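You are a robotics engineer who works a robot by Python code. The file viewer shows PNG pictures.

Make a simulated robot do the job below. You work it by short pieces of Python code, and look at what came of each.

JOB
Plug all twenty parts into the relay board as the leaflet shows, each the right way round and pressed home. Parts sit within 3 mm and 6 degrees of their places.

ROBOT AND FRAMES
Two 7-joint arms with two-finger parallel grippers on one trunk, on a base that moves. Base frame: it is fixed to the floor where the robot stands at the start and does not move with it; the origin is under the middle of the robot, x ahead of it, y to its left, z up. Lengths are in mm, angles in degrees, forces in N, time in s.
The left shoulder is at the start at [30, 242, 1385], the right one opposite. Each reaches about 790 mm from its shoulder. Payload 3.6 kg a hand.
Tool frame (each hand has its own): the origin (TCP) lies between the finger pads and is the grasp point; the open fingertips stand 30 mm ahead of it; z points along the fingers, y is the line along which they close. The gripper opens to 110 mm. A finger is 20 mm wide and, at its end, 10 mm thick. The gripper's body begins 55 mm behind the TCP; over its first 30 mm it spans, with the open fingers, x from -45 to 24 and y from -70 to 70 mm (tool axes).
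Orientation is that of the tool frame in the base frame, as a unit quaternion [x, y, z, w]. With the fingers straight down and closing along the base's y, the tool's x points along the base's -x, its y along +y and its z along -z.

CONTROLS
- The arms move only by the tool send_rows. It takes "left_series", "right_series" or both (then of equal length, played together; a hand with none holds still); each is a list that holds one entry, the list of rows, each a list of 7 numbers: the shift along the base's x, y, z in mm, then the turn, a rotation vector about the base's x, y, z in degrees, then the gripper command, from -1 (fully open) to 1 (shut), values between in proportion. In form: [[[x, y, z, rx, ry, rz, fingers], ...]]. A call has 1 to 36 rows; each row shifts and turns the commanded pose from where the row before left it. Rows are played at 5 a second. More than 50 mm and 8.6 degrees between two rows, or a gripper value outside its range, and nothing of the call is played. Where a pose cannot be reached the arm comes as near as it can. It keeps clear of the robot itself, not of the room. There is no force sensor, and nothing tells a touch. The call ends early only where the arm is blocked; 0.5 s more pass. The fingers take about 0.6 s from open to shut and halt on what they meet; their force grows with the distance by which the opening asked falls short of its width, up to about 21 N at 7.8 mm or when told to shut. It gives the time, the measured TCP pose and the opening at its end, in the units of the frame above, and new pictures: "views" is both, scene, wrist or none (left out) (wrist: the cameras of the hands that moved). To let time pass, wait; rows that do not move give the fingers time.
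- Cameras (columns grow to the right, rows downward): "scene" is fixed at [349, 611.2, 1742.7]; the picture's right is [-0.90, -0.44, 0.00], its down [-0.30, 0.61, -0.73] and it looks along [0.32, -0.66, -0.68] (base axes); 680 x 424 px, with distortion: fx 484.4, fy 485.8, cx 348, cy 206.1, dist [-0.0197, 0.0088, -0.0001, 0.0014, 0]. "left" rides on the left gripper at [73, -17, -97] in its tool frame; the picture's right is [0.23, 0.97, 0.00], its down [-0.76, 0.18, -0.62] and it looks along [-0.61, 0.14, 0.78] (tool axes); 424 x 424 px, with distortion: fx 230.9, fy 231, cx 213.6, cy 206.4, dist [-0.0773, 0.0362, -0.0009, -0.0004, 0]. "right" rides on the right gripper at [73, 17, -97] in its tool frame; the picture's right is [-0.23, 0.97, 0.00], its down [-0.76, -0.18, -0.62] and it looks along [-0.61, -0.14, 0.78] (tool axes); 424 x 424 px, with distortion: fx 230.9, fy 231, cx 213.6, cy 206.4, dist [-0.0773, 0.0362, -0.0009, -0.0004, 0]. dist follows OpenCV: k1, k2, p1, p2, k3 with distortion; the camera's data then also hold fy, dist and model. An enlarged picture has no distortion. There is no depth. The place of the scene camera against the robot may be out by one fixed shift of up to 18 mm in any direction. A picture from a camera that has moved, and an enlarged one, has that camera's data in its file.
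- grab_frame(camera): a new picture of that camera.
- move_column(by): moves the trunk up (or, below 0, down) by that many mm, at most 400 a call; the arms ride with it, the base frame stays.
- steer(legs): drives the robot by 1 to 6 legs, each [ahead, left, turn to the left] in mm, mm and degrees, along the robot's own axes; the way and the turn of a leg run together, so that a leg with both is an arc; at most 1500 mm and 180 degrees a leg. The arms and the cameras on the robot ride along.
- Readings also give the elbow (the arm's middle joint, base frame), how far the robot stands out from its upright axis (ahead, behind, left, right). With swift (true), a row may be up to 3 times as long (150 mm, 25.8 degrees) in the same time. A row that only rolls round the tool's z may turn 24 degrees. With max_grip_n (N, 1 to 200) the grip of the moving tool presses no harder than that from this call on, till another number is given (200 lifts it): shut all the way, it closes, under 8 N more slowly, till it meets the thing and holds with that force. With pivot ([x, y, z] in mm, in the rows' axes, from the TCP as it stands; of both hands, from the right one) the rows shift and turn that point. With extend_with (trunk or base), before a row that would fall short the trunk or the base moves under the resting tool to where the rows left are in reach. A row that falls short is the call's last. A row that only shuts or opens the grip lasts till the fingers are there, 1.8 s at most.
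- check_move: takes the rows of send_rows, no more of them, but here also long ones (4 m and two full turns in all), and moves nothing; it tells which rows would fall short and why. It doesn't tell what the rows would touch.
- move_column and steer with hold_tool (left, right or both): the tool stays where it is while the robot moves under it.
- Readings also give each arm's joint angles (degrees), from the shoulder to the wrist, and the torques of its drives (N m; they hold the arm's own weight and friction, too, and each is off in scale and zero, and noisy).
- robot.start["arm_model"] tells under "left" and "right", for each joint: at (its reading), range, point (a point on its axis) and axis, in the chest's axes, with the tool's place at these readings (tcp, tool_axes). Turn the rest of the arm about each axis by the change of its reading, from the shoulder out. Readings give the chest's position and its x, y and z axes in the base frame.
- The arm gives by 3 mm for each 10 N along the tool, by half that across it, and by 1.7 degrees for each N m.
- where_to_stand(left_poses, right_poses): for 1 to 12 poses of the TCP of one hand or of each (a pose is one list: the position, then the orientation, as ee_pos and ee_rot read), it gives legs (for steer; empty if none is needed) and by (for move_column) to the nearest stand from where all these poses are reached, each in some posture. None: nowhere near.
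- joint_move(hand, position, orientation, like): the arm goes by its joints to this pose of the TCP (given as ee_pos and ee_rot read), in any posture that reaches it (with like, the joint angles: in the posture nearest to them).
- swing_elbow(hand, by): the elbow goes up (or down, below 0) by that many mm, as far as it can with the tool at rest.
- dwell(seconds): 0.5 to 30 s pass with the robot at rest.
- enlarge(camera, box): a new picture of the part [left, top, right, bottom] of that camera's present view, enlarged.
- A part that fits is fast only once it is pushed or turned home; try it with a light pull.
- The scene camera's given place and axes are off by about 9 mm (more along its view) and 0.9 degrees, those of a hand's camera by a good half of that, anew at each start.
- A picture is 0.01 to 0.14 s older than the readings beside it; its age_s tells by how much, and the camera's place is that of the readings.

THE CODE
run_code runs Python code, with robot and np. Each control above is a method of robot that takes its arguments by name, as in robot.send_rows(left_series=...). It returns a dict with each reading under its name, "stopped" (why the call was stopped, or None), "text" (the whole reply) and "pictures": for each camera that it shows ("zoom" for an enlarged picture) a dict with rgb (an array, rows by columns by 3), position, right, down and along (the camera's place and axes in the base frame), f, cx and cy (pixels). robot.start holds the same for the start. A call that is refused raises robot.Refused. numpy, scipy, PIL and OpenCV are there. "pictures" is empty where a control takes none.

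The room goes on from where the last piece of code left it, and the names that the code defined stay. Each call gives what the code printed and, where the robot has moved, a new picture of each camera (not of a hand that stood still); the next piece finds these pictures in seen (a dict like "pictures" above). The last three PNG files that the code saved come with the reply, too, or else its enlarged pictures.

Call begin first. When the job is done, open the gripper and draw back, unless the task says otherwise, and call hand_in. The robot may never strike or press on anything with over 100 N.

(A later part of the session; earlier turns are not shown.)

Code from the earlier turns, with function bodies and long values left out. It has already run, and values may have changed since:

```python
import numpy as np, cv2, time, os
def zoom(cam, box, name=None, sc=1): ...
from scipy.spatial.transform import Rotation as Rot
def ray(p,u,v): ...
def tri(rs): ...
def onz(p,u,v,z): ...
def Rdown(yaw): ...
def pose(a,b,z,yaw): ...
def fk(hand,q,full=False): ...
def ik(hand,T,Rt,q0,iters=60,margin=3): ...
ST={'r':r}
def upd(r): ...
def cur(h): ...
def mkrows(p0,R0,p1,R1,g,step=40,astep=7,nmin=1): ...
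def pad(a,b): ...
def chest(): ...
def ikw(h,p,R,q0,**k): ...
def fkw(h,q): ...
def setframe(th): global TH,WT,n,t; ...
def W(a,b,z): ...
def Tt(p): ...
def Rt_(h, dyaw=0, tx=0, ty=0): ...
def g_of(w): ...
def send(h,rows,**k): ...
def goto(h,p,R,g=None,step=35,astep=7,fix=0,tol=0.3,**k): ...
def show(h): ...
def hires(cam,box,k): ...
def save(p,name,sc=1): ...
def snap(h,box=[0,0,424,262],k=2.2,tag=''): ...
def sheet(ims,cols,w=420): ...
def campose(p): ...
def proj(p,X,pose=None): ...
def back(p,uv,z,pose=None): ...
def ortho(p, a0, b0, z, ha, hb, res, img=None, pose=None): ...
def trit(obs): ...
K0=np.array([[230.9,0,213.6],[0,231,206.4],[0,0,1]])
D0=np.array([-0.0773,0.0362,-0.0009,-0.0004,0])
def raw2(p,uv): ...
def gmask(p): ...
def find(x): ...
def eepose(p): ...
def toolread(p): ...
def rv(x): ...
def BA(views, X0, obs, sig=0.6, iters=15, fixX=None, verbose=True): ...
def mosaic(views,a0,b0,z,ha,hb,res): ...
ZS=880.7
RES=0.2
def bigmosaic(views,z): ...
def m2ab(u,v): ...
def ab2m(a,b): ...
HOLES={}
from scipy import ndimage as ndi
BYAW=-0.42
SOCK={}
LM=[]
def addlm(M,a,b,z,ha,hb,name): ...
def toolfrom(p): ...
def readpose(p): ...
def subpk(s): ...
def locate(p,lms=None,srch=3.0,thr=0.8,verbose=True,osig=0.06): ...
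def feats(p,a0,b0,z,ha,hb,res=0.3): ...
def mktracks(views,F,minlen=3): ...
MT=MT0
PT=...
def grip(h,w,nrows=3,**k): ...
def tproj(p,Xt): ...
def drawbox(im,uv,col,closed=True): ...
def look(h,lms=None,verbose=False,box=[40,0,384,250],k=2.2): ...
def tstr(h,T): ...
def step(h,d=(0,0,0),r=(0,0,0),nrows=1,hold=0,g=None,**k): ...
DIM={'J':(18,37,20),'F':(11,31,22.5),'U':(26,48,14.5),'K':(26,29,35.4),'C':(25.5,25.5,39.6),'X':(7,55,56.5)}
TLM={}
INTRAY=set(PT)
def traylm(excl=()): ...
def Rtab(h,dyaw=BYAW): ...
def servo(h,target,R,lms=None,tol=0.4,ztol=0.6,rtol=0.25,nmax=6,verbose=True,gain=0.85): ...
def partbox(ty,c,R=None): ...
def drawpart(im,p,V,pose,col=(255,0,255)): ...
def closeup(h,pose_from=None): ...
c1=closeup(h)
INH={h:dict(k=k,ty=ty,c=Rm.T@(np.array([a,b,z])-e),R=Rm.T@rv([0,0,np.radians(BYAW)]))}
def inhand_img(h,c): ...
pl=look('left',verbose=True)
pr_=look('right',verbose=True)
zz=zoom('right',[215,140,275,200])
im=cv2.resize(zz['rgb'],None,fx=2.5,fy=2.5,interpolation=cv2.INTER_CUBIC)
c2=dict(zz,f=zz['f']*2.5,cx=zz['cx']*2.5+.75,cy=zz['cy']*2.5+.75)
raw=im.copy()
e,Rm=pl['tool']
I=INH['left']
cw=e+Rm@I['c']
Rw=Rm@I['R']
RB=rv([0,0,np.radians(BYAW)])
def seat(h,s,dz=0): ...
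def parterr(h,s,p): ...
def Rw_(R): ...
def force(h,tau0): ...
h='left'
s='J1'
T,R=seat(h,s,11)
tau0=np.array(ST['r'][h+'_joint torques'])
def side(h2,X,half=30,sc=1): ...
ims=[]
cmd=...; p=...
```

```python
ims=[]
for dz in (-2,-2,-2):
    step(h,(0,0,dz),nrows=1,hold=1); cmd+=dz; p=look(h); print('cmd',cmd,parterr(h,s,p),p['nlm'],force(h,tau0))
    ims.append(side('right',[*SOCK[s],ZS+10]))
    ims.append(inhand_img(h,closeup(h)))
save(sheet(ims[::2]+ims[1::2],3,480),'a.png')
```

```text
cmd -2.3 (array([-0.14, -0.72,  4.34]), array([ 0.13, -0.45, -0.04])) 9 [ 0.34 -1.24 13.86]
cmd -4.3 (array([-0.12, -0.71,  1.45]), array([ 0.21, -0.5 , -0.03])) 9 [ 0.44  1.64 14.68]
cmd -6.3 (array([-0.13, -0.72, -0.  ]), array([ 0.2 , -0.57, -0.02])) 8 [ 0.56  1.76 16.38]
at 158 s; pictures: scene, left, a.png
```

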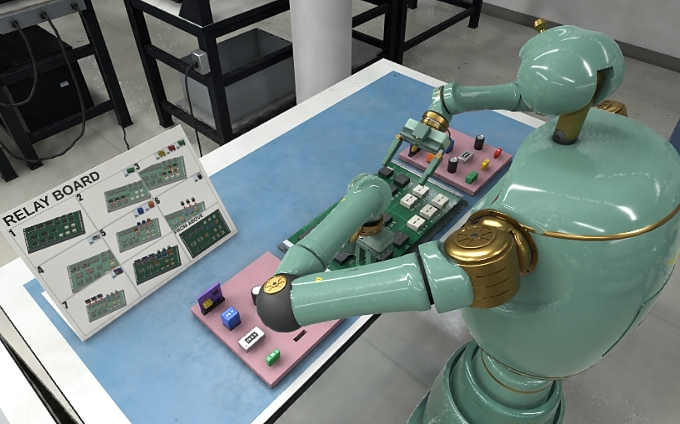

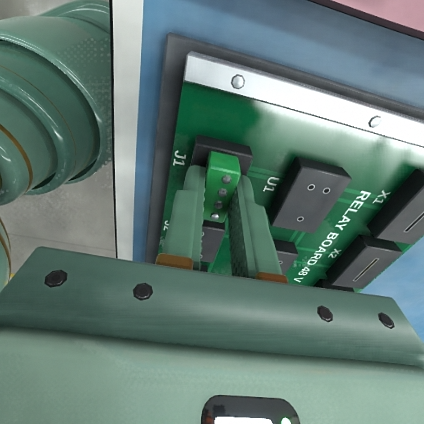

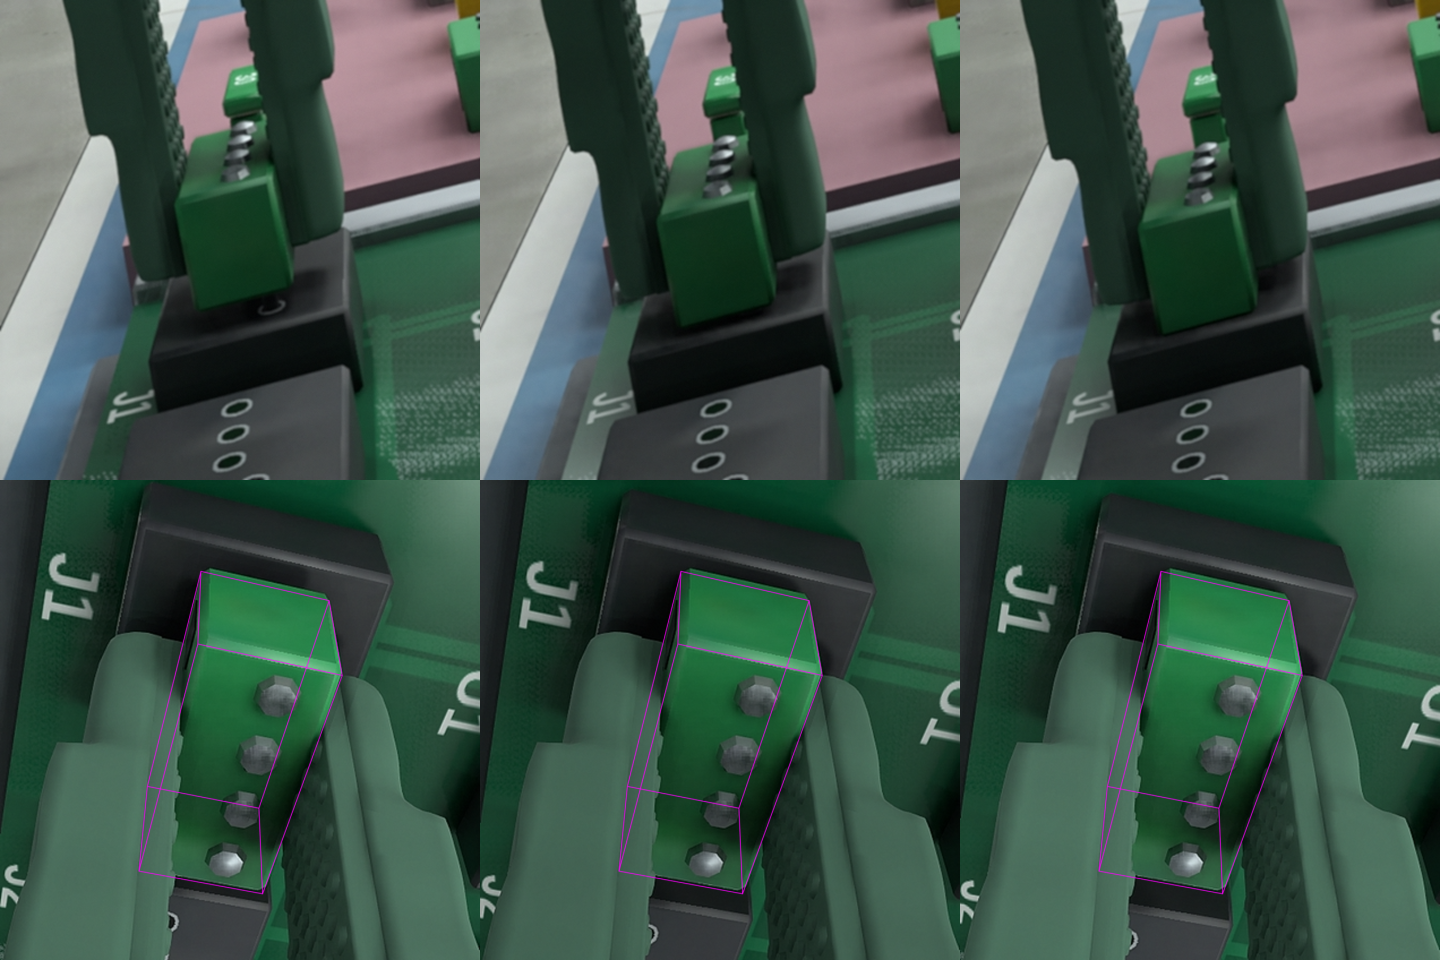

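```python
ims=[]
for dz in (-2,-1.5,9.8,2):
    step(h,(0,0,dz),nrows=1 if abs(dz)<4 else 3,hold=1); cmd+=dz; p=look(h); print('cmd %.1f'%cmd,parterr(h,s,p),p['nlm'],force(h,tau0))
    ims.append(side('right',[*SOCK[s],ZS+10]))
ims.append(inhand_img(h,closeup(h)))
save(sheet(ims,3,480),'a.png')
```

```text
cmd -8.3 (array([-0.1 , -0.72, -0.02]), array([ 0.24, -0.57,  0.02])) 8 [ 0.29  1.87 19.25]
cmd -9.8 (array([-0.04, -0.72, -0.07]), array([ 0.21, -0.55,  0.04])) 8 [ 1.19  2.04 20.52]
cmd 0.0 (array([-0.02, -0.71, -0.04]), array([ 0.22, -0.29,  0.05])) 8 [ 2.02 -0.87 -0.51]
cmd 2.0 (array([-0.01, -0.72, -0.06]), array([ 0.2 , -0.15,  0.06])) 8 [ 1.54  0.89 -6.18]
at 161 s; pictures: scene, a.png
```

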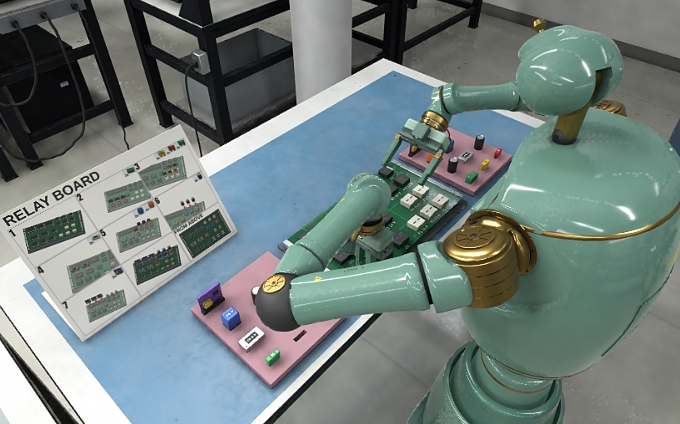

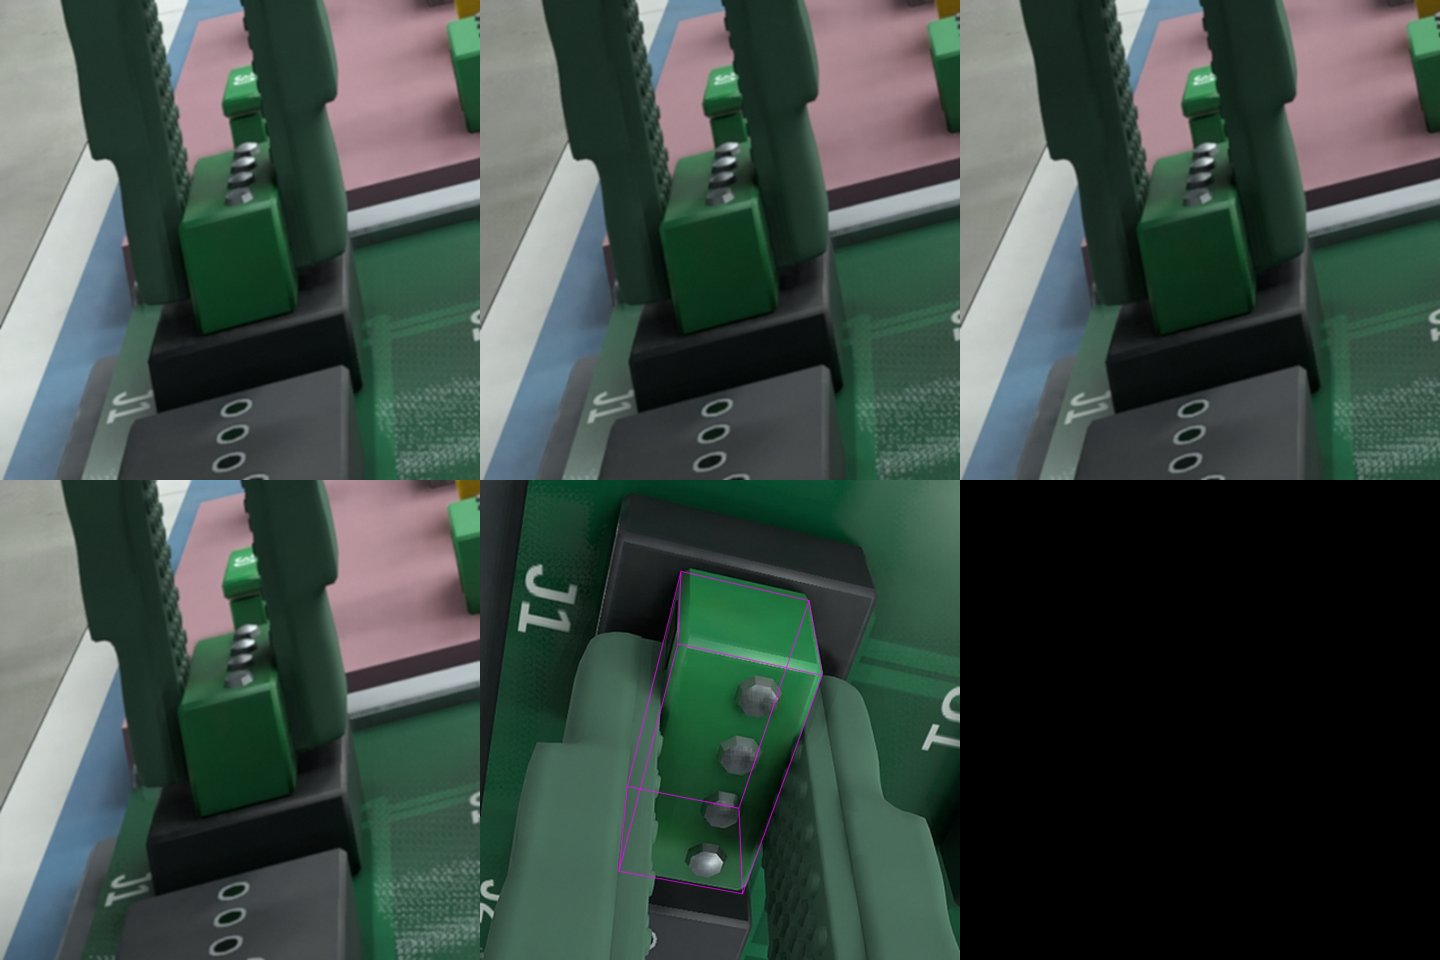

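```python
DONE={}
def release(h):
    w=DIM[INH[h]['ty']][0]+10
    grip(h,w,3); step(h,(0,0,30),nrows=3); step(h,(0,0,35),nrows=1,hold=0)
step(h,(0,0,-2),hold=1); release(h); DONE['J1']='Lt1'
goto('right',W(680,-400,1020),Rt_('right'))
OVL={'J':16.3,'F':17,'U':11.5,'K':22,'C':22,'X':20}
def drawover(c,ty,cw,pose,Rw=None):
    im=cv2.resize(c['rgb'],None,fx=2,fy=2,interpolation=cv2.INTER_CUBIC); c2=dict(c,f=c['f']*2,cx=c['cx']*2+.5,cy=c['cy']*2+.5)
    drawpart(im,c2,partbox(ty,cw,Rw),pose); return im
ZSAFE=985
def travel(h,a,b,z,R=None,g=None):
    R=Rt_(h,BYAW) if R is None else R
    e=Tt(cur(h)[0]); zt=max(ZSAFE,z)
    if e[2]<zt-5: goto(h,W(e[0],e[1],zt),cur(h)[1],g=g)
    r=goto(h,W(a,b,zt),R,g=g)
    e=Tt(cur(h)[0])
    if np.abs(e-[a,b,zt]).max()>6: raise RuntimeError('short of pose %s %s'%(e,r['text']))
    if z<zt: goto(h,W(a,b,z),R,g=g,step=25)
def approach(h,k):
    ty,a,b,z=PT[k]; zg=z-OVL[ty]+30
    travel(h,a,b,z+30+8,g=g_of(DIM[ty][0]+13))
    p=servo(h,[a,b,z+30+6],Rtab(h),traylm()+LM,rtol=0.45,tol=0.7,ztol=1.2,nmax=3)
    step(h,(0,0,zg+0.5-p['tool'][0][2]),nrows=3,hold=1)
    p=servo(h,[a,b,zg],Rtab(h),traylm()+LM,rtol=0.45,tol=0.45,ztol=0.7,nmax=5)
    return p
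def grasp(h,k,p):
    ty,a,b,z=PT[k]; cw=np.array([a,b,z])
    ims=[drawover(closeup(h),ty,cw,p['pose'])]
    r=send(h,[[0,0,0,0,0,0,1]]*2)
    p1=look(h,traylm([k])+LM,verbose=True)
    if p1['nlm']<2: p1=look(h,traylm()+LM,verbose=True)
    e,Rm=p1['tool']; c=Rm.T@(cw-e); print('width',r[h+'_width'],'in hand',c)
    R0=np.array([[0,1,0],[1,0,0],[0,0,-1.]]) if h=='left' else np.array([[0,-1,0],[-1,0,0],[0,0,-1.]])
    dr=Rot.from_matrix(Rm.T@RB@R0.T).as_rotvec(); 
    c[1]=0; INH[h]=dict(k=k,ty=ty,c=c,R=rv([0,dr[1],0])@R0)
    INH[h]['ref']=closeup(h); ims.append(inhand_img(h,INH[h]['ref']))
    step(h,(0,0,14),nrows=4); r=step(h,(0,0,25),nrows=2,hold=1); INTRAY.discard(k)
    c2=closeup(h); INH[h]['ref2']=c2; ims.append(inhand_img(h,c2)); print('width',r[h+'_width'])
    return ims
def pick(h,k):
    ims=grasp(h,k,approach(h,k)); save(sheet(ims,3,480),'a.png')
pick('left','Lt2')
```

```text
servo 0 err [-0.11  1.24 -0.35] rot [0.06 0.14 0.3 ] nlm 3
  servo 1 err [-0.06  0.47 -0.14] rot [-0.34 -0.21  0.31] nlm 3
  servo 0 err [ 0.11 -1.13 -1.22] rot [-0.35 -0.25  0.29] nlm 2
  servo 1 err [-0.72 -0.29  0.32] rot [ 0.11  0.03 -0.22] nlm 2
  servo 2 err [-0.36  0.36 -0.22] rot [ 0.11  0.04 -0.22] nlm 2
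locate: 2/2 lm, res 0.01 mm, shift [-0.47  1.01  0.25] rot [ 0.01 -0.01 -0.02] sd [0.17 0.12 0.11]
width 16.9 in hand [ 0.23  0.22 13.92]
width 16.9
at 175 s; pictures: scene, right, left, a.png
```

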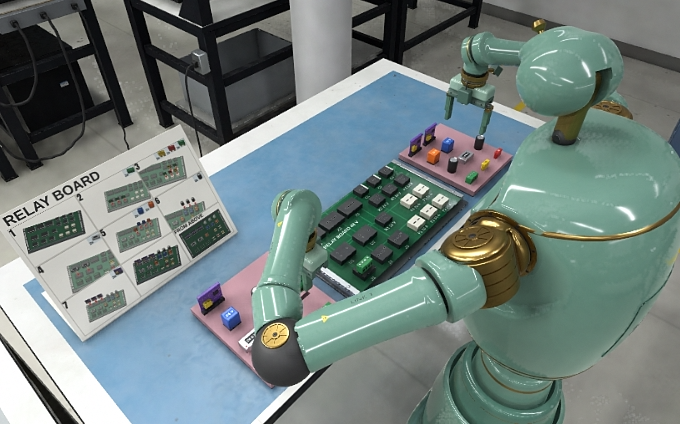

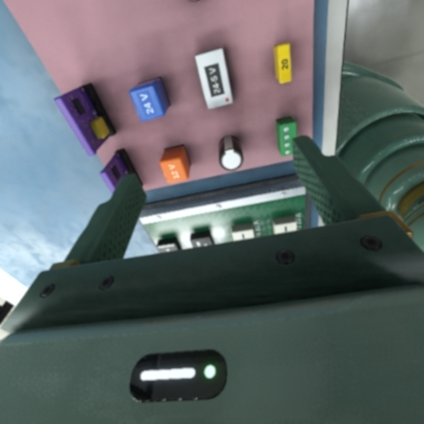

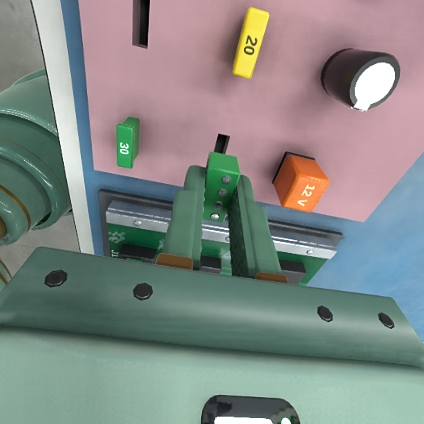

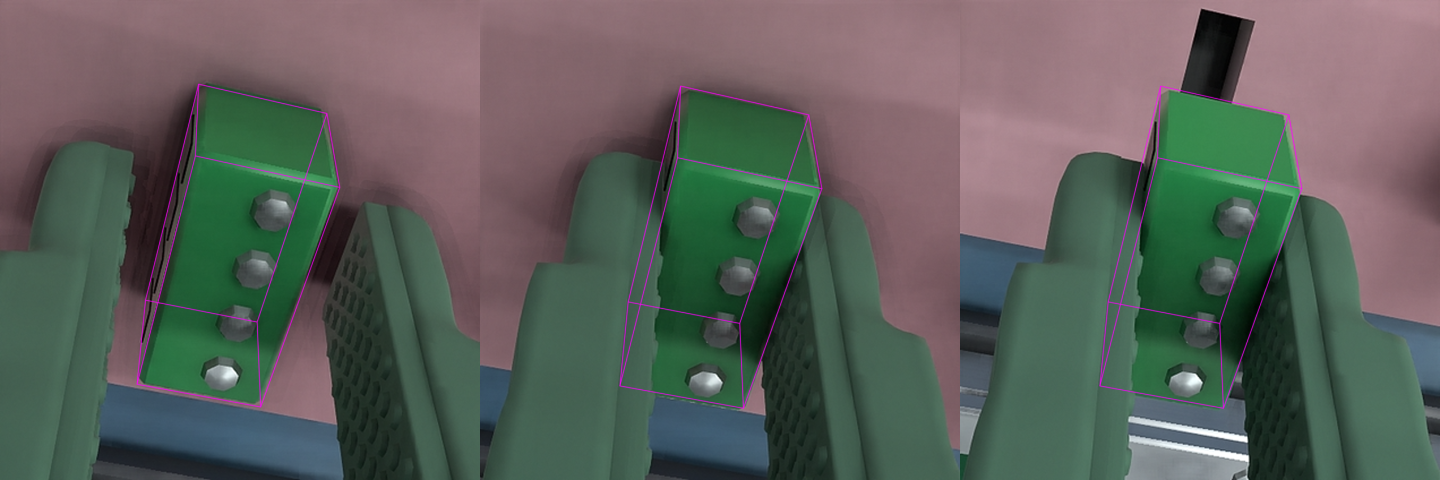

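```python
def measure_inhand(h,c=None,apply=True,I=None):
    I=INH[h] if I is None else I; c=closeup(h) if c is None else c
    ty,a,b,z=PT[I['k']]; cw=np.array([a,b,z])
    # camera pose in the frame in which the part stood in the tray
    Rr=RB@I['R'].T; pose=(cw+Rr@(MT[h][0]-I['c']),Rr@MT[h][1]); g=c['rgb'].min(2).astype(np.float32); out=[]
    for l in TLM[I['k']]:
        o=ortho(c,*l['X'],l['ha']+2.4,l['hb']+2.4,RES,img=g,pose=pose); s_=cv2.matchTemplate(o,l['T'],cv2.TM_CCOEFF_NORMED); pk=subpk(s_)
        if pk is None: continue
        m=(s_.shape[0]-1)/2; out.append([-(pk[1]-m)*RES,-(pk[0]-m)*RES,pk[2]])
    out=np.array(out); print('in-hand shift (a,b,score)',out.round(2).tolist())
    if len(out) and (out[:,2]>0.7).any() and apply:
        d=out[out[:,2]>0.7,:2].mean(0); I['c']=I['c']+Rr.T@np.r_[d,0]
    return out
measure_inhand('left',c1,False,dict(k='Lt1',ty='J',c=np.array([-0.27,0.08,13.29]),R=INH['left']['R']))
measure_inhand('left',None,False)
```

```text
in-hand shift (a,b,score) [[0.05, 0.99, 0.83], [0.59, 0.2, 0.6]]
in-hand shift (a,b,score) [[0.18, -0.07, 0.87], [0.38, -1.03, 0.69]]
at 175 s; pictures: 768_zoom.png
```

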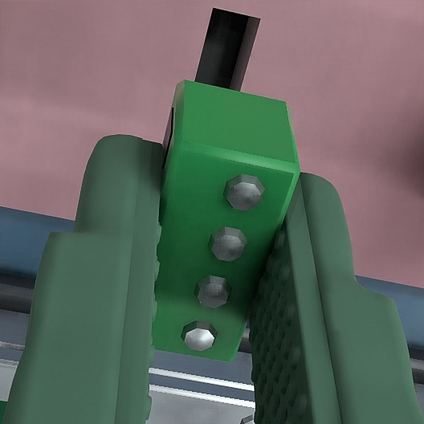

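```python
def partortho(h,c,I,dz=0,ha=16,hb=30,res=0.1):
    Rr=I['R'].T; pose=(Rr@(MT[h][0]-I['c']),Rr@MT[h][1])
    return ortho(c,0,0,dz,ha,hb,res,pose=pose)
def measureJ(h,c,I):
    o=partortho(h,c,I).astype(float); gr=(o[...,1]-(o[...,0]+o[...,2])/2)/(o[...,1]+10); out=[]
    for pb in (13.5,4.5,-4.5,-13.5):
        u=int(300-pb*10);v=160-20; s_=gr[v-42:v+43,u-42:u+43]; m=ndi.binary_fill_holes(ndi.binary_opening(s_<0.5*(np.percentile(s_,75)+s_[35:50,35:50].mean()),iterations=2))
        lab,_=ndi.label(m); m=lab==lab[42,42]; cy_,cx_=ndi.center_of_mass(m); out.append([-(cy_-42)/10,-(cx_-42)/10,np.sqrt(m.sum()/np.pi)/10])
    print(np.array(out).round(2).tolist()); return np.array(out),o.astype(np.uint8)
_,o1=measureJ('left',c1,dict(c=np.array([-0.27,0.08,13.29]),R=INH['left']['R']))
_,o2=measureJ('left',closeup('left'),INH['left'])
for o in (o1,o2): cv2.rectangle(o,(300-185,160-90),(300+185,160+90),(255,0,255),1)
save(sheet([o1,o2],2,601),'a.png')
```

```text
[[0.25, 0.31, 2.68], [0.3, 0.26, 2.74], [0.25, 0.01, 2.76], [0.47, -0.09, 2.68]]
[[0.49, -0.86, 2.72], [0.53, -0.95, 2.78], [0.47, -1.14, 2.76], [0.69, -1.39, 2.62]]
at 175 s; pictures: a.png
```

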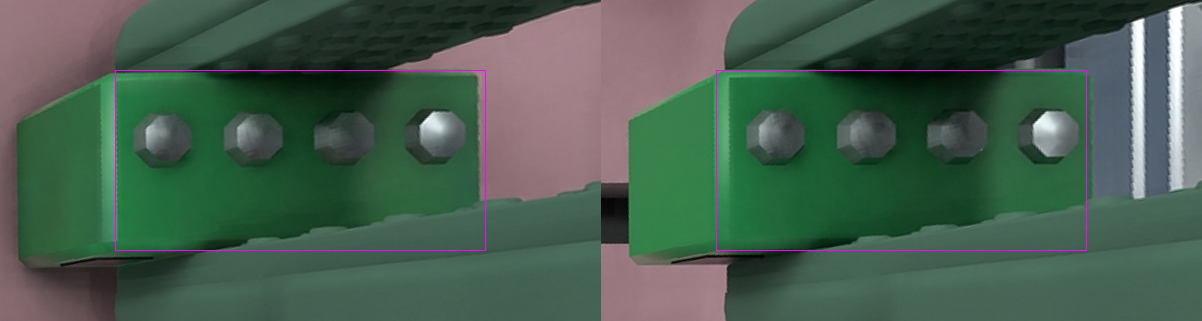

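```python
def shift_inhand(h,da,db,dz=0):
    I=INH[h]; I['c']=I['c']+I['R']@np.array([da,db,dz])
PIN={'J':9,'F':9,'U':9,'K':9,'C':9,'X':9}
def boardlm(s=None):
    return [l for l in LM if l['name'] not in DONE and l['name']!=s]
def hover(h,s,gap=1.8,bias=(0,0)):
    pl_=PIN[INH[h]['ty']]
    T,R=seat(h,s,pl_+9); travel(h,*T,R=Rw_(R))
    p=servo(h,T,R,boardlm(),rtol=0.6,tol=1.0,ztol=3,nmax=2)
    T,R=seat(h,s,pl_+gap); T=T+[*bias,0]
    step(h,T-p['tool'][0]+[0,0,0.3],nrows=2,hold=1)
    p=servo(h,T,R,boardlm(s),rtol=0.45,tol=0.35,ztol=0.7,nmax=8)
    print('hover',parterr(h,s,p)); return p
def press(h,s,p,fmax=30,first=-5,maxover=13):
    I=INH[h]; tau0=np.array(ST['r'][h+'_joint torques']); e,_=parterr(h,s,p); cmd=e[2]; last=e[2]; I['tau0']=tau0; ok=False
    for i in range(16):
        dz=first if i==0 else (-3 if last>2.5 else -2.5)
        step(h,(0,0,dz),nrows=2 if i==0 else 1,hold=1); cmd+=dz; I['cmd']=cmd
        p=look(h,boardlm(s)); e,r_=parterr(h,s,p); F=force(h,tau0); I['e']=e
        print('  cmd %.1f'%cmd,'part',e,'rot',r_,'nlm',p['nlm'],'F',F)
        if e[2]<0.9 and last-e[2]<0.25 and e[2]-cmd>6.5: ok=True; break
        if F[2]>fmax or e[2]-cmd>maxover or np.abs(e[:2]).max()>2 or e[2]<-1.6: print('  stop: check'); break
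        last=e[2]
    return ok
def pulltest(h,s):
    I=INH[h]; e0=I['e']
    step(h,(0,0,e0[2]-I['cmd']),nrows=3); step(h,(0,0,2),hold=2)
    p=look(h,boardlm(s)); e,r_=parterr(h,s,p); F=force(h,I['tau0']); print('  pull: part',e,'rot',r_,'F',F)
    im=inhand_img(h,closeup(h))
    step(h,(0,0,-2),hold=1)
    return e[2]-e0[2]<0.5,im
def place(h,s,**k):
    p=hover(h,s); ims=[inhand_img(h,closeup(h))]
    ok=press(h,s,p,**k); ims.append(inhand_img(h,closeup(h)))
    if ok:
        ok,im=pulltest(h,s); ims.append(im)
    if ok:
        release(h); DONE[s]=INH[h]['k']; p=look(h,boardlm()); ims.append(drawover(closeup2(h,p,s),INH[h]['ty'],np.array([*SOCK[s],ZS+DIM[INH[h]['ty']][2]]),p['pose']))
    print('placed' if ok else 'NOT placed',s); save(sheet(ims,4,360),'b.png'); return ok
def closeup2(h,p,s,half=36):
    C,Rc=p['pose']; Y=(np.array([*SOCK[s],ZS+12])-C)@Rc
    uv=cv2.projectPoints(Y.reshape(1,3),np.zeros(3),np.zeros(3),K0,D0)[0].ravel()
    return zoom(h,[uv[0]-half,uv[1]-half,uv[0]+half,uv[1]+half])
shift_inhand('left',0.1,-0.85)
place('left','J2')
```

```text
servo 0 err [-0.77  1.04 -0.44] rot [-0.16  0.05  0.1 ] nlm 14
  servo 1 err [-0.44 -0.53  0.43] rot [-0.13  0.03  0.23] nlm 14
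  servo 0 err [ 0.78 -0.91 -0.92] rot [-0.15 -0.05  0.24] nlm 10
  servo 1 err [ 0.47 -0.78 -0.42] rot [ 0.19  0.3  -0.3 ] nlm 11
  servo 2 err [0.38 0.11 0.32] rot [-0.2  -0.1   0.25] nlm 10
  servo 3 err [-0.52  0.25  0.53] rot [ 0.27 -0.12 -0.1 ] nlm 11
  servo 4 err [-0.36 -0.27 -0.05] rot [ 0.25 -0.12 -0.09] nlm 11
  servo 5 err [ 0.07 -0.83 -0.5 ] rot [-0.13  0.25 -0.11] nlm 11
  servo 6 err [0.36 0.26 0.04] rot [-0.12  0.24 -0.09] nlm 11
  servo 7 err [-0.29  0.27  0.56] rot [ 0.22 -0.24 -0.06] nlm 11
hover (array([ 0.14, -0.39, 10.24]), array([-0.22,  0.24,  0.06]))
  cmd 5.2 part [ 0.01 -0.19  7.16] rot [ 0.01  0.17 -0.17] nlm 11 F [1.42 1.47 3.68]
  cmd 2.2 part [-0.03 -0.37  5.77] rot [-0.14  0.   -0.22] nlm 10 F [ 1.83 -1.55  7.44]
  cmd -0.8 part [-0.02 -0.35  4.73] rot [-0.15  0.04 -0.23] nlm 9 F [ 0.72  1.67 11.  ]
  cmd -3.8 part [-0.03 -0.59  1.56] rot [-0.02 -0.1  -0.15] nlm 9 F [ 1.21  2.7  12.49]
  cmd -6.3 part [-0.03 -0.68 -0.23] rot [ 0.01 -0.15 -0.12] nlm 9 F [ 1.42  3.07 12.84]
  cmd -8.8 part [-0.02 -0.68 -0.28] rot [-0.07 -0.16 -0.11] nlm 9 F [ 0.41  4.92 23.3 ]
  pull: part [-0.   -0.66 -0.19] rot [-0.05  0.1  -0.11] F [ 3.06  1.64 -6.41]
placed J2
at 192 s; pictures: scene, left, b.png
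```

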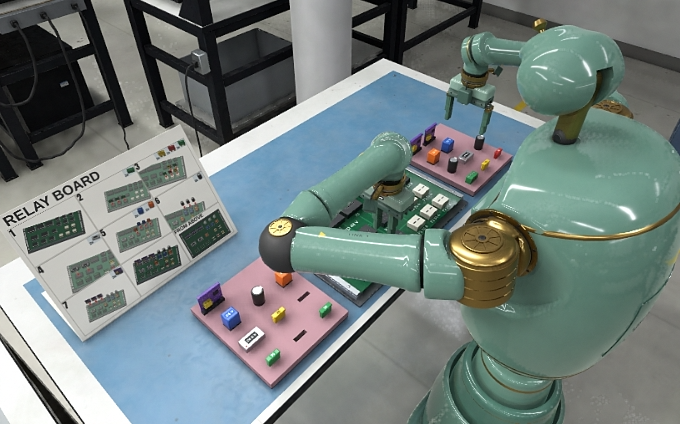

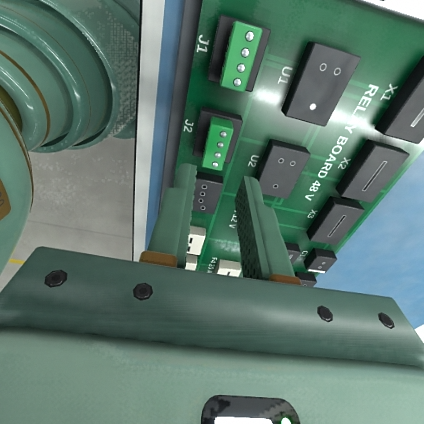

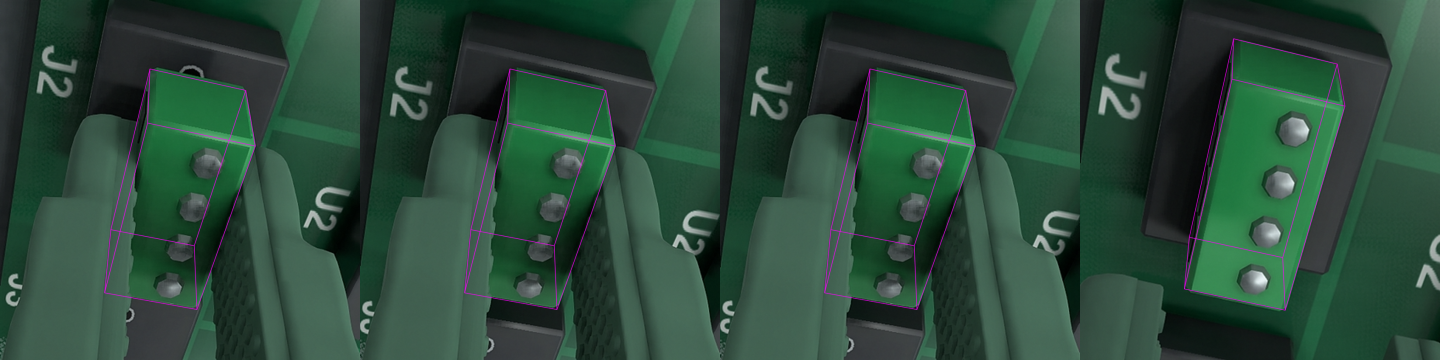

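```python
servo.__defaults__=(None,0.4,0.6,0.25,6,True,0.7)
def park(h):
    travel(h,680,330 if h=='left' else -420,1010)
park('left')
pick('right','Rt')
o,im=measureJ('right',INH['right']['ref2'],INH['right']); cv2.rectangle(im,(300-185,160-90),(300+185,160+90),(255,0,255),1); save(im,'b.png')
```

```text
servo 0 err [-1.32  0.44 -2.86] rot [ 0.04 -0.18 -0.32] nlm 5
  servo 1 err [-0.21  0.22 -1.35] rot [ 0.01 -0.14  0.19] nlm 5
  servo 2 err [-0.1   0.69 -0.44] rot [ 0.08 -0.15  0.24] nlm 5
  servo 0 err [ 0.81  0.95 -0.78] rot [-0.22  0.15  0.23] nlm 4
  servo 1 err [ 0.26  0.72 -0.18] rot [-0.21  0.18  0.19] nlm 4
  servo 2 err [ 0.17 -0.34  0.26] rot [ 0.07 -0.17 -0.35] nlm 4
locate: 2/2 lm, res 0.03 mm, shift [-0.05 -0.87  0.42] rot [-0.03 -0.01  0.03] sd [0.17 0.16 0.18]
width 16.7 in hand [ 0.43  0.12 13.25]
width 16.7
[[0.62, 0.79, 2.47], [0.66, 0.76, 2.45], [0.47, 0.73, 2.39], [0.44, 0.22, 2.58]]
at 203 s; pictures: scene, right, left, a.png, b.png
```

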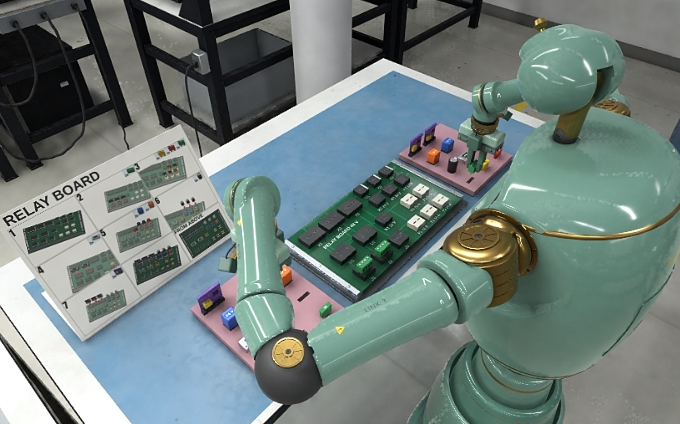

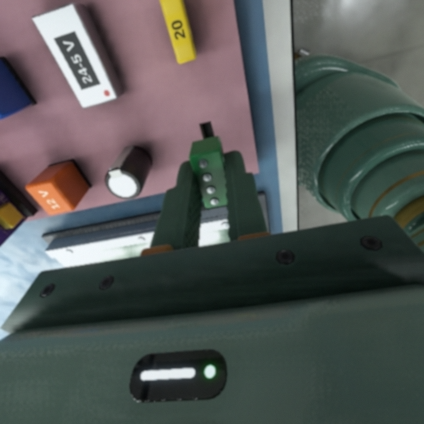

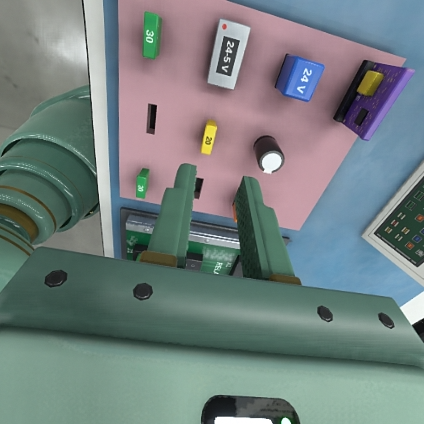

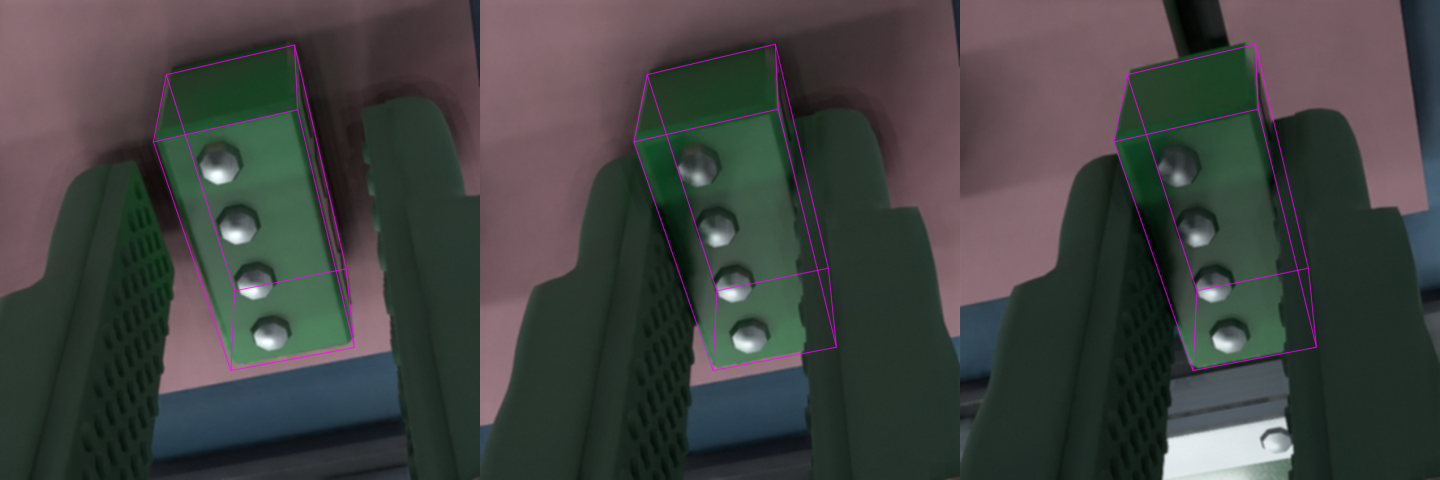

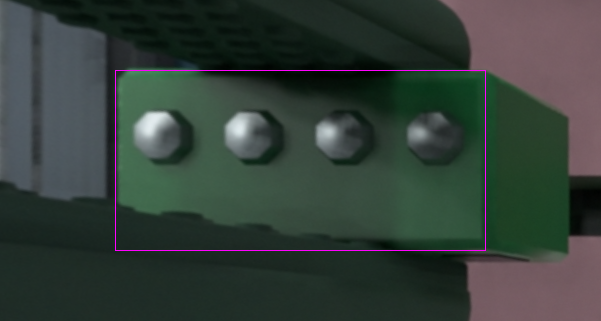

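```python
shift_inhand('right',0.15,0.0)
place('right','J3')
```

```text
servo 0 err [-0.72 -0.69 -1.18] rot [ 0.08 -0.13 -0.18] nlm 13
  servo 0 err [0.14 0.98 0.56] rot [ 0.15 -0.11 -0.19] nlm 12
  servo 1 err [0.35 0.04 0.91] rot [ 0.12 -0.13 -0.18] nlm 13
  servo 2 err [0.74 0.47 0.42] rot [ 0.1  -0.12 -0.19] nlm 13
  servo 3 err [ 0.31 -0.14 -0.36] rot [-0.12  0.04  0.15] nlm 13
hover (array([-0.29,  0.2 , 11.16]), array([ 0.12, -0.04, -0.15]))
  cmd 6.2 part [-0.25  0.34  7.35] rot [ 0.1  -0.28 -0.05] nlm 12 F [2.36 0.19 4.53]
  cmd 3.2 part [-0.23  0.38  6.43] rot [ 0.19 -0.24  0.01] nlm 11 F [ 1.06  0.31 10.39]
  cmd 0.2 part [-0.23  0.47  4.99] rot [ 0.23 -0.29 -0.03] nlm 11 F [ 0.91 -1.75 13.78]
  cmd -2.8 part [-0.22  0.54  2.26] rot [ 0.18 -0.25 -0.04] nlm 11 F [ 1.7   0.79 11.69]
  cmd -5.3 part [-0.19  0.55  0.15] rot [ 0.17 -0.26 -0.05] nlm 10 F [ 0.94 -0.86 13.04]
  cmd -7.8 part [-0.17  0.55  0.06] rot [ 0.07 -0.28 -0.07] nlm 10 F [ 0.25 -2.9  22.92]
  pull: part [-0.12  0.56  0.05] rot [ 0.09 -0.08 -0.08] F [ 1.1   1.32 -3.43]
placed J3
at 218 s; pictures: scene, right, b.png
```

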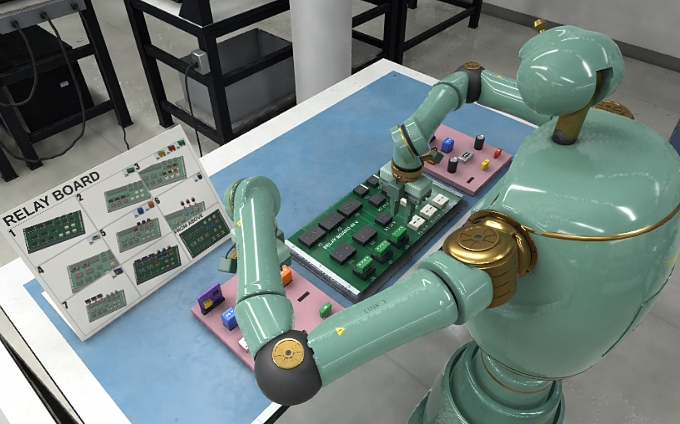

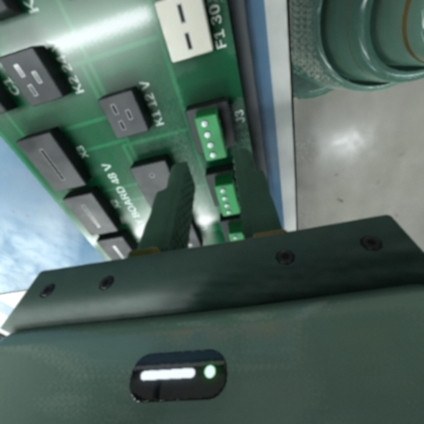

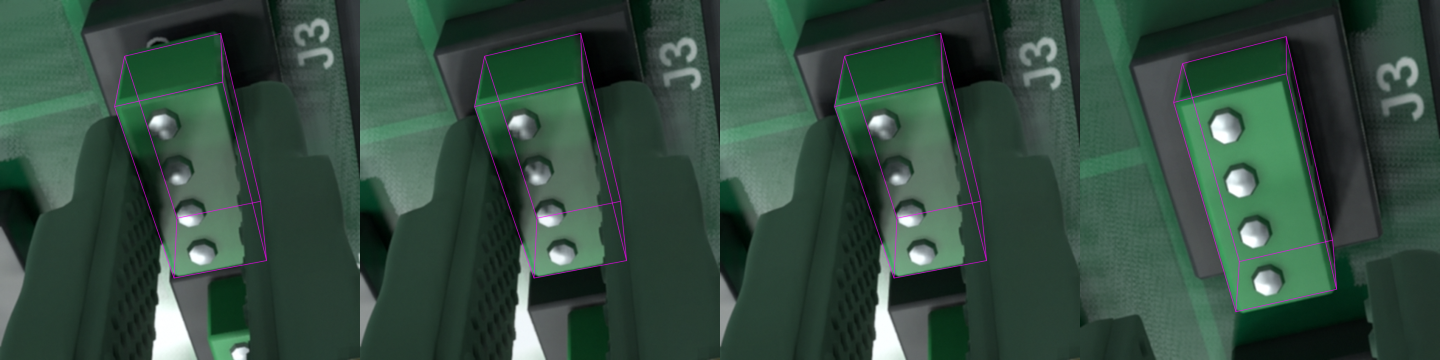

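```python
pick('right','Rr')
measure_inhand('right',apply=False)
o=partortho('right',INH['right']['ref2'],INH['right']); cv2.rectangle(o,(300-155,160-55),(300+155,160+55),(255,0,255),1); save(o,'b.png')
```

```text
servo 0 err [-1.24  0.88 -2.85] rot [-0.08 -0.06  0.07] nlm 2
  servo 1 err [-0.57  0.09 -2.  ] rot [-0.06  0.06  0.1 ] nlm 2
  servo 2 err [ 0.45  0.13 -1.52] rot [-0.08  0.08  0.07] nlm 2
  servo 3 err [-0.38 -0.45  0.64] rot [ 0.05 -0.21 -0.23] nlm 2
  servo 0 err [-0.07 -0.29 -0.33] rot [ 0.15 -0.22 -0.16] nlm 2
locate: 1/1 lm, res 0.00 mm, shift [ 0.44 -0.26  0.18] rot [-0. -0. -0.] sd [0.58 0.5  0.68]
locate: 1/1 lm, res 0.00 mm, shift [ 0.44 -0.26  0.18] rot [-0. -0. -0.] sd [0.58 0.5  0.68]
width 10.1 in hand [ 0.29  0.7  13.8 ]
width 10.0
in-hand shift (a,b,score) [[0.39, 0.49, 0.77]]
at 229 s; pictures: scene, right, a.png, b.png
```

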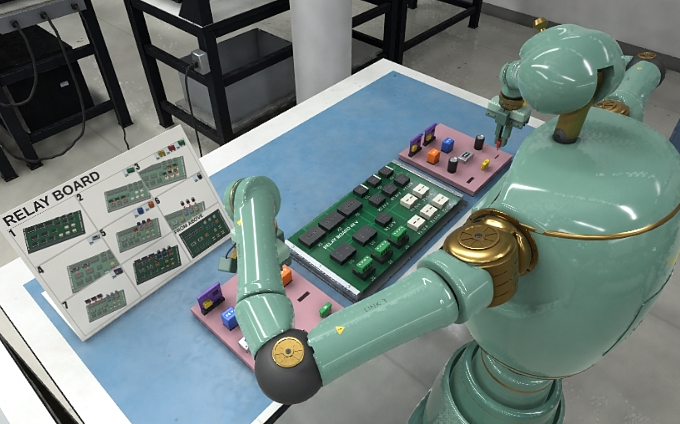

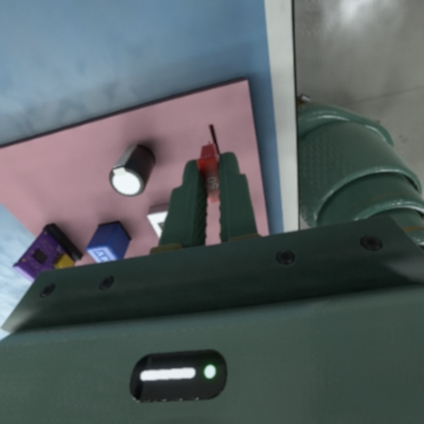

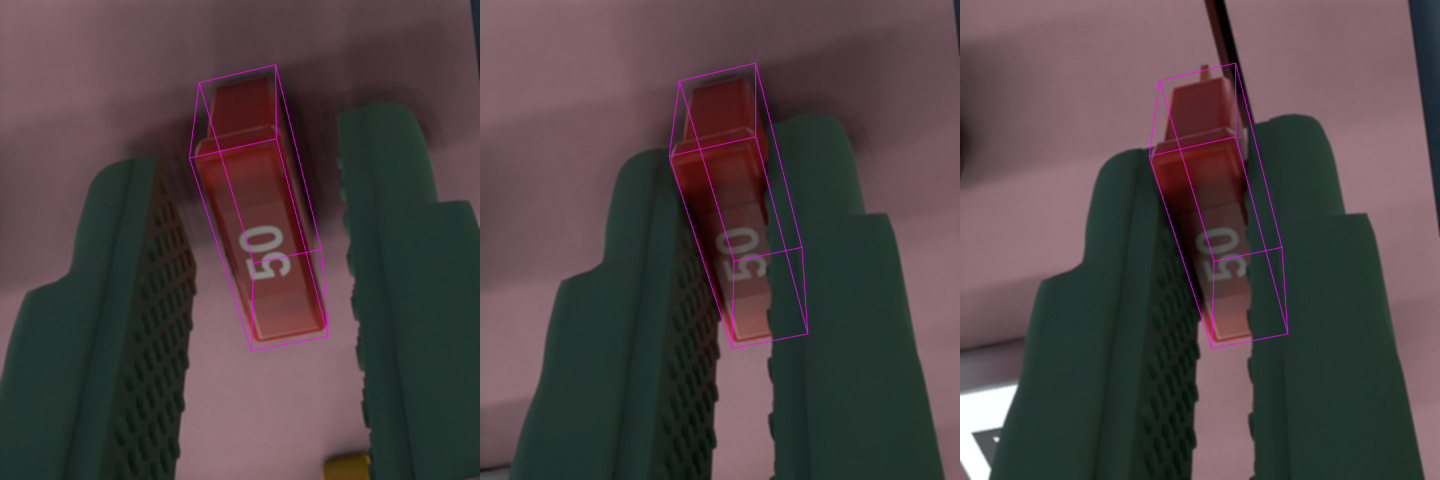

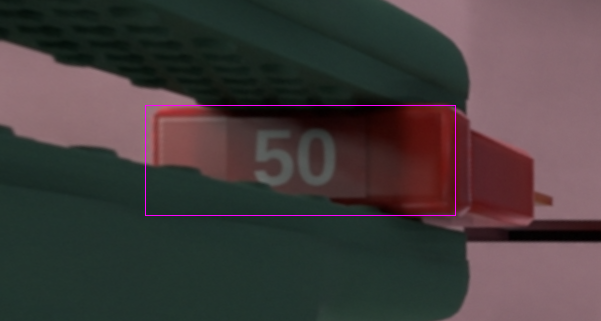

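```python
shift_inhand('right',0.25,0.4)
h='right';s='F2'
T,R=seat(h,s,22); travel(h,*T,R=Rw_(R))
def observer(h2,a,b,z=1010,tilt=55):
    travel(h2,a,b+(60 if h2=='left' else -60),z+10,g=g_of(100))
    p0,R0=cur(h2); rows=mkrows(p0,R0,W(a,b,z),Rt_(h2,0,-tilt if h2=='left' else tilt,0),g_of(100))
    c=robot.check_move(**{h2+'_series':[rows]})['text']
    if 'every row' not in c: print(c); return
    send(h2,rows)
observer('left',720,20)
def sideview(h,h2,marks,half=25,name='a.png'):
    pl=look(h,boardlm(),verbose=True); po=look(h2,boardlm(),verbose=True)
    e,Rm=pl['tool']; I=INH[h]; cw=e+Rm@I['c']; Rw=Rm@I['R']; hh=DIM[I['ty']][2]
    C,Rc=po['pose']; Y=(cw-[0,0,hh*0.8]-C)@Rc; uv=cv2.projectPoints(Y.reshape(1,3),np.zeros(3),np.zeros(3),K0,D0)[0].ravel()
    zz=zoom(h2,[uv[0]-half,uv[1]-half,uv[0]+half,uv[1]+half]); im=cv2.resize(zz['rgb'],None,fx=2,fy=2,interpolation=cv2.INTER_CUBIC); c2=dict(zz,f=zz['f']*2,cx=zz['cx']*2+.5,cy=zz['cy']*2+.5)
    raw=im.copy(); drawpart(im,c2,partbox(I['ty'],cw,Rw),po['pose'])
    for pa,pb in marks:
        for L_ in (0,5,10,15):
            u=proj(c2,cw+Rw@[pa,pb,-hh-L_],po['pose']); cv2.circle(im,tuple(u.round().astype(int)),2,(255,0,0),-1)
    save(sheet([raw[::-1,::-1],im[::-1,::-1]],2,720),name)
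sideview('right','left',[(0,8),(0,-8)])
```

```text
locate: 24/24 lm, res 0.03 mm, shift [-0.63 -0.57 -0.14] rot [-0.03 -0.07  0.02] sd [0.1  0.1  0.08]
locate: 34/34 lm, res 0.04 mm, shift [ 1.18 -0.48  0.03] rot [ 0.12 -0.06 -0.04] sd [0.08 0.04 0.07]
at 238 s; pictures: scene, right, left, a.png
```

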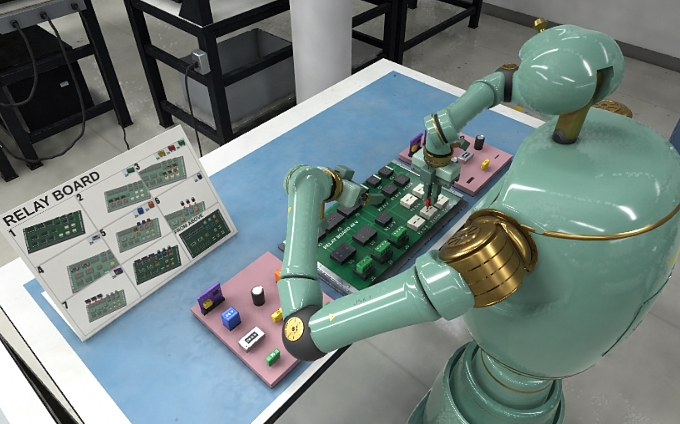

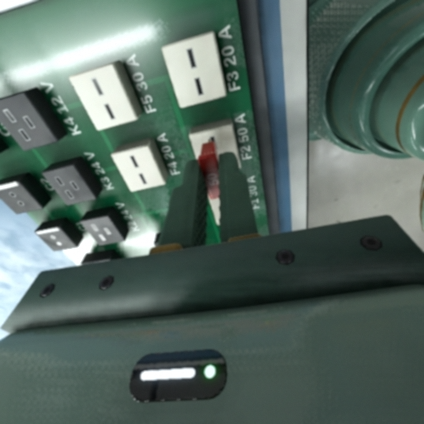

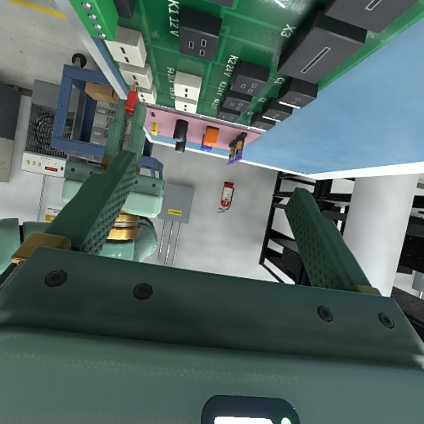

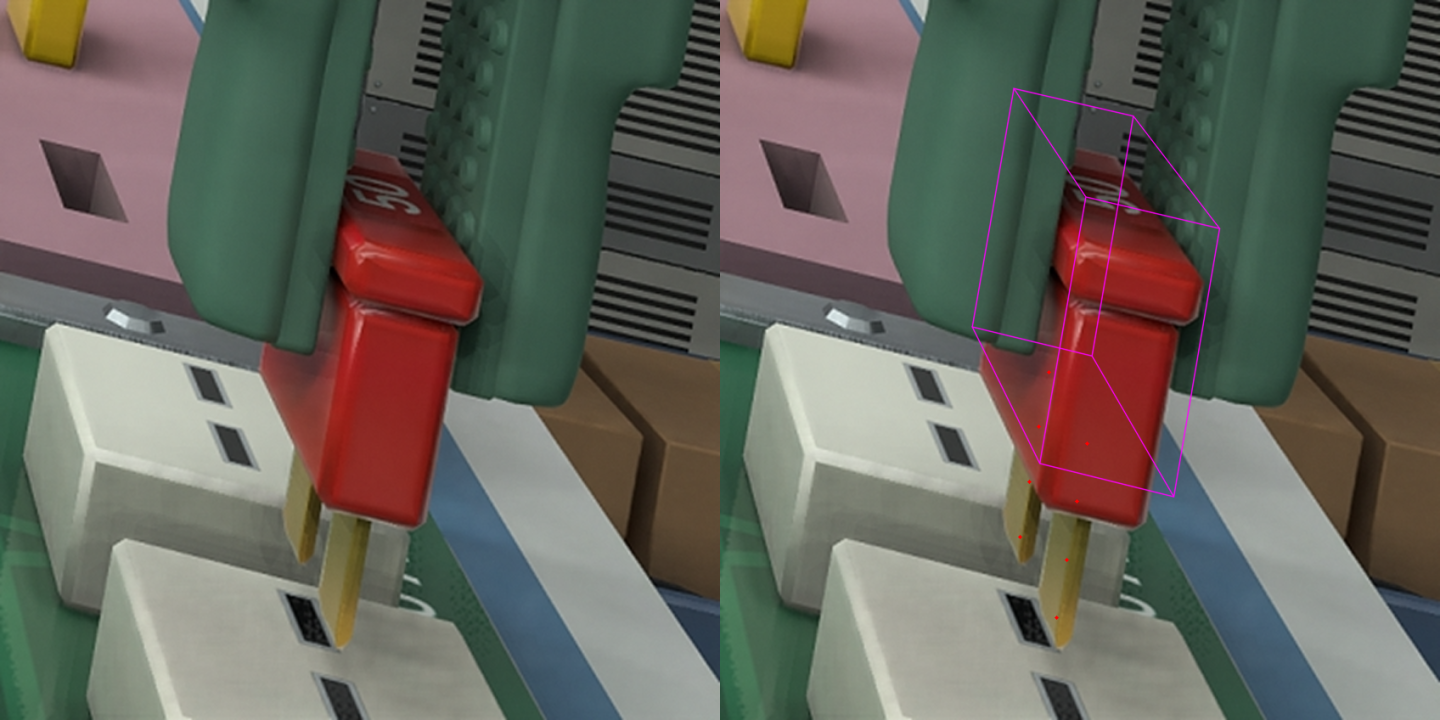

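```python
ims=[inhand_img('right',INH['right']['ref2']),inhand_img('right',closeup('right'))]
save(sheet(ims,2,600),'a.png')
pl=look('right',boardlm(),verbose=True); po=look('left',boardlm(),verbose=True)
print(pl['tool'],po['tool'])
e,Rm=pl['tool']
zz=zoom('left',[105,70,165,130]); im=cv2.resize(zz['rgb'],None,fx=2,fy=2,interpolation=cv2.INTER_CUBIC); c2=dict(zz,f=zz['f']*2,cx=zz['cx']*2+.5,cy=zz['cy']*2+.5)
for s_ in (-1,1):
    drawbox(im,proj(c2,np.array([[10,s_*5,30],[-10,s_*5,30],[-10,s_*5,0],[10,s_*5,0]])@Rm.T+e,po['pose']),(255,0,0))
for k_ in ('F2','F3'):
    for hs in HOLES[k_]: drawbox(im,proj(c2,[[hs[0]+sa*1.4,hs[1]+sb*4.9,ZS] for sa,sb in ((1,1),(1,-1),(-1,-1),(-1,1))],po['pose']),(0,255,255))
save(im[::-1,::-1],'b.png')
```

```text
locate: 25/25 lm, res 0.03 mm, shift [-0.62 -0.58 -0.14] rot [-0.03 -0.06  0.02] sd [0.09 0.1  0.08]
locate: 34/34 lm, res 0.04 mm, shift [ 1.18 -0.48  0.02] rot [ 0.12 -0.06 -0.04] sd [0.08 0.04 0.07]
(array([ 618.98, -157.47,  938.26]), array([[-0., -1., -0.],
       [-1.,  0., -0.],
       [ 0.,  0., -1.]])) (array([ 719.24,   18.89, 1008.83]), array([[ 0.  ,  1.  ,  0.  ],
       [ 0.57,  0.  , -0.82],
       [-0.82,  0.  , -0.57]]))
at 238 s; pictures: a.png, b.png
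```

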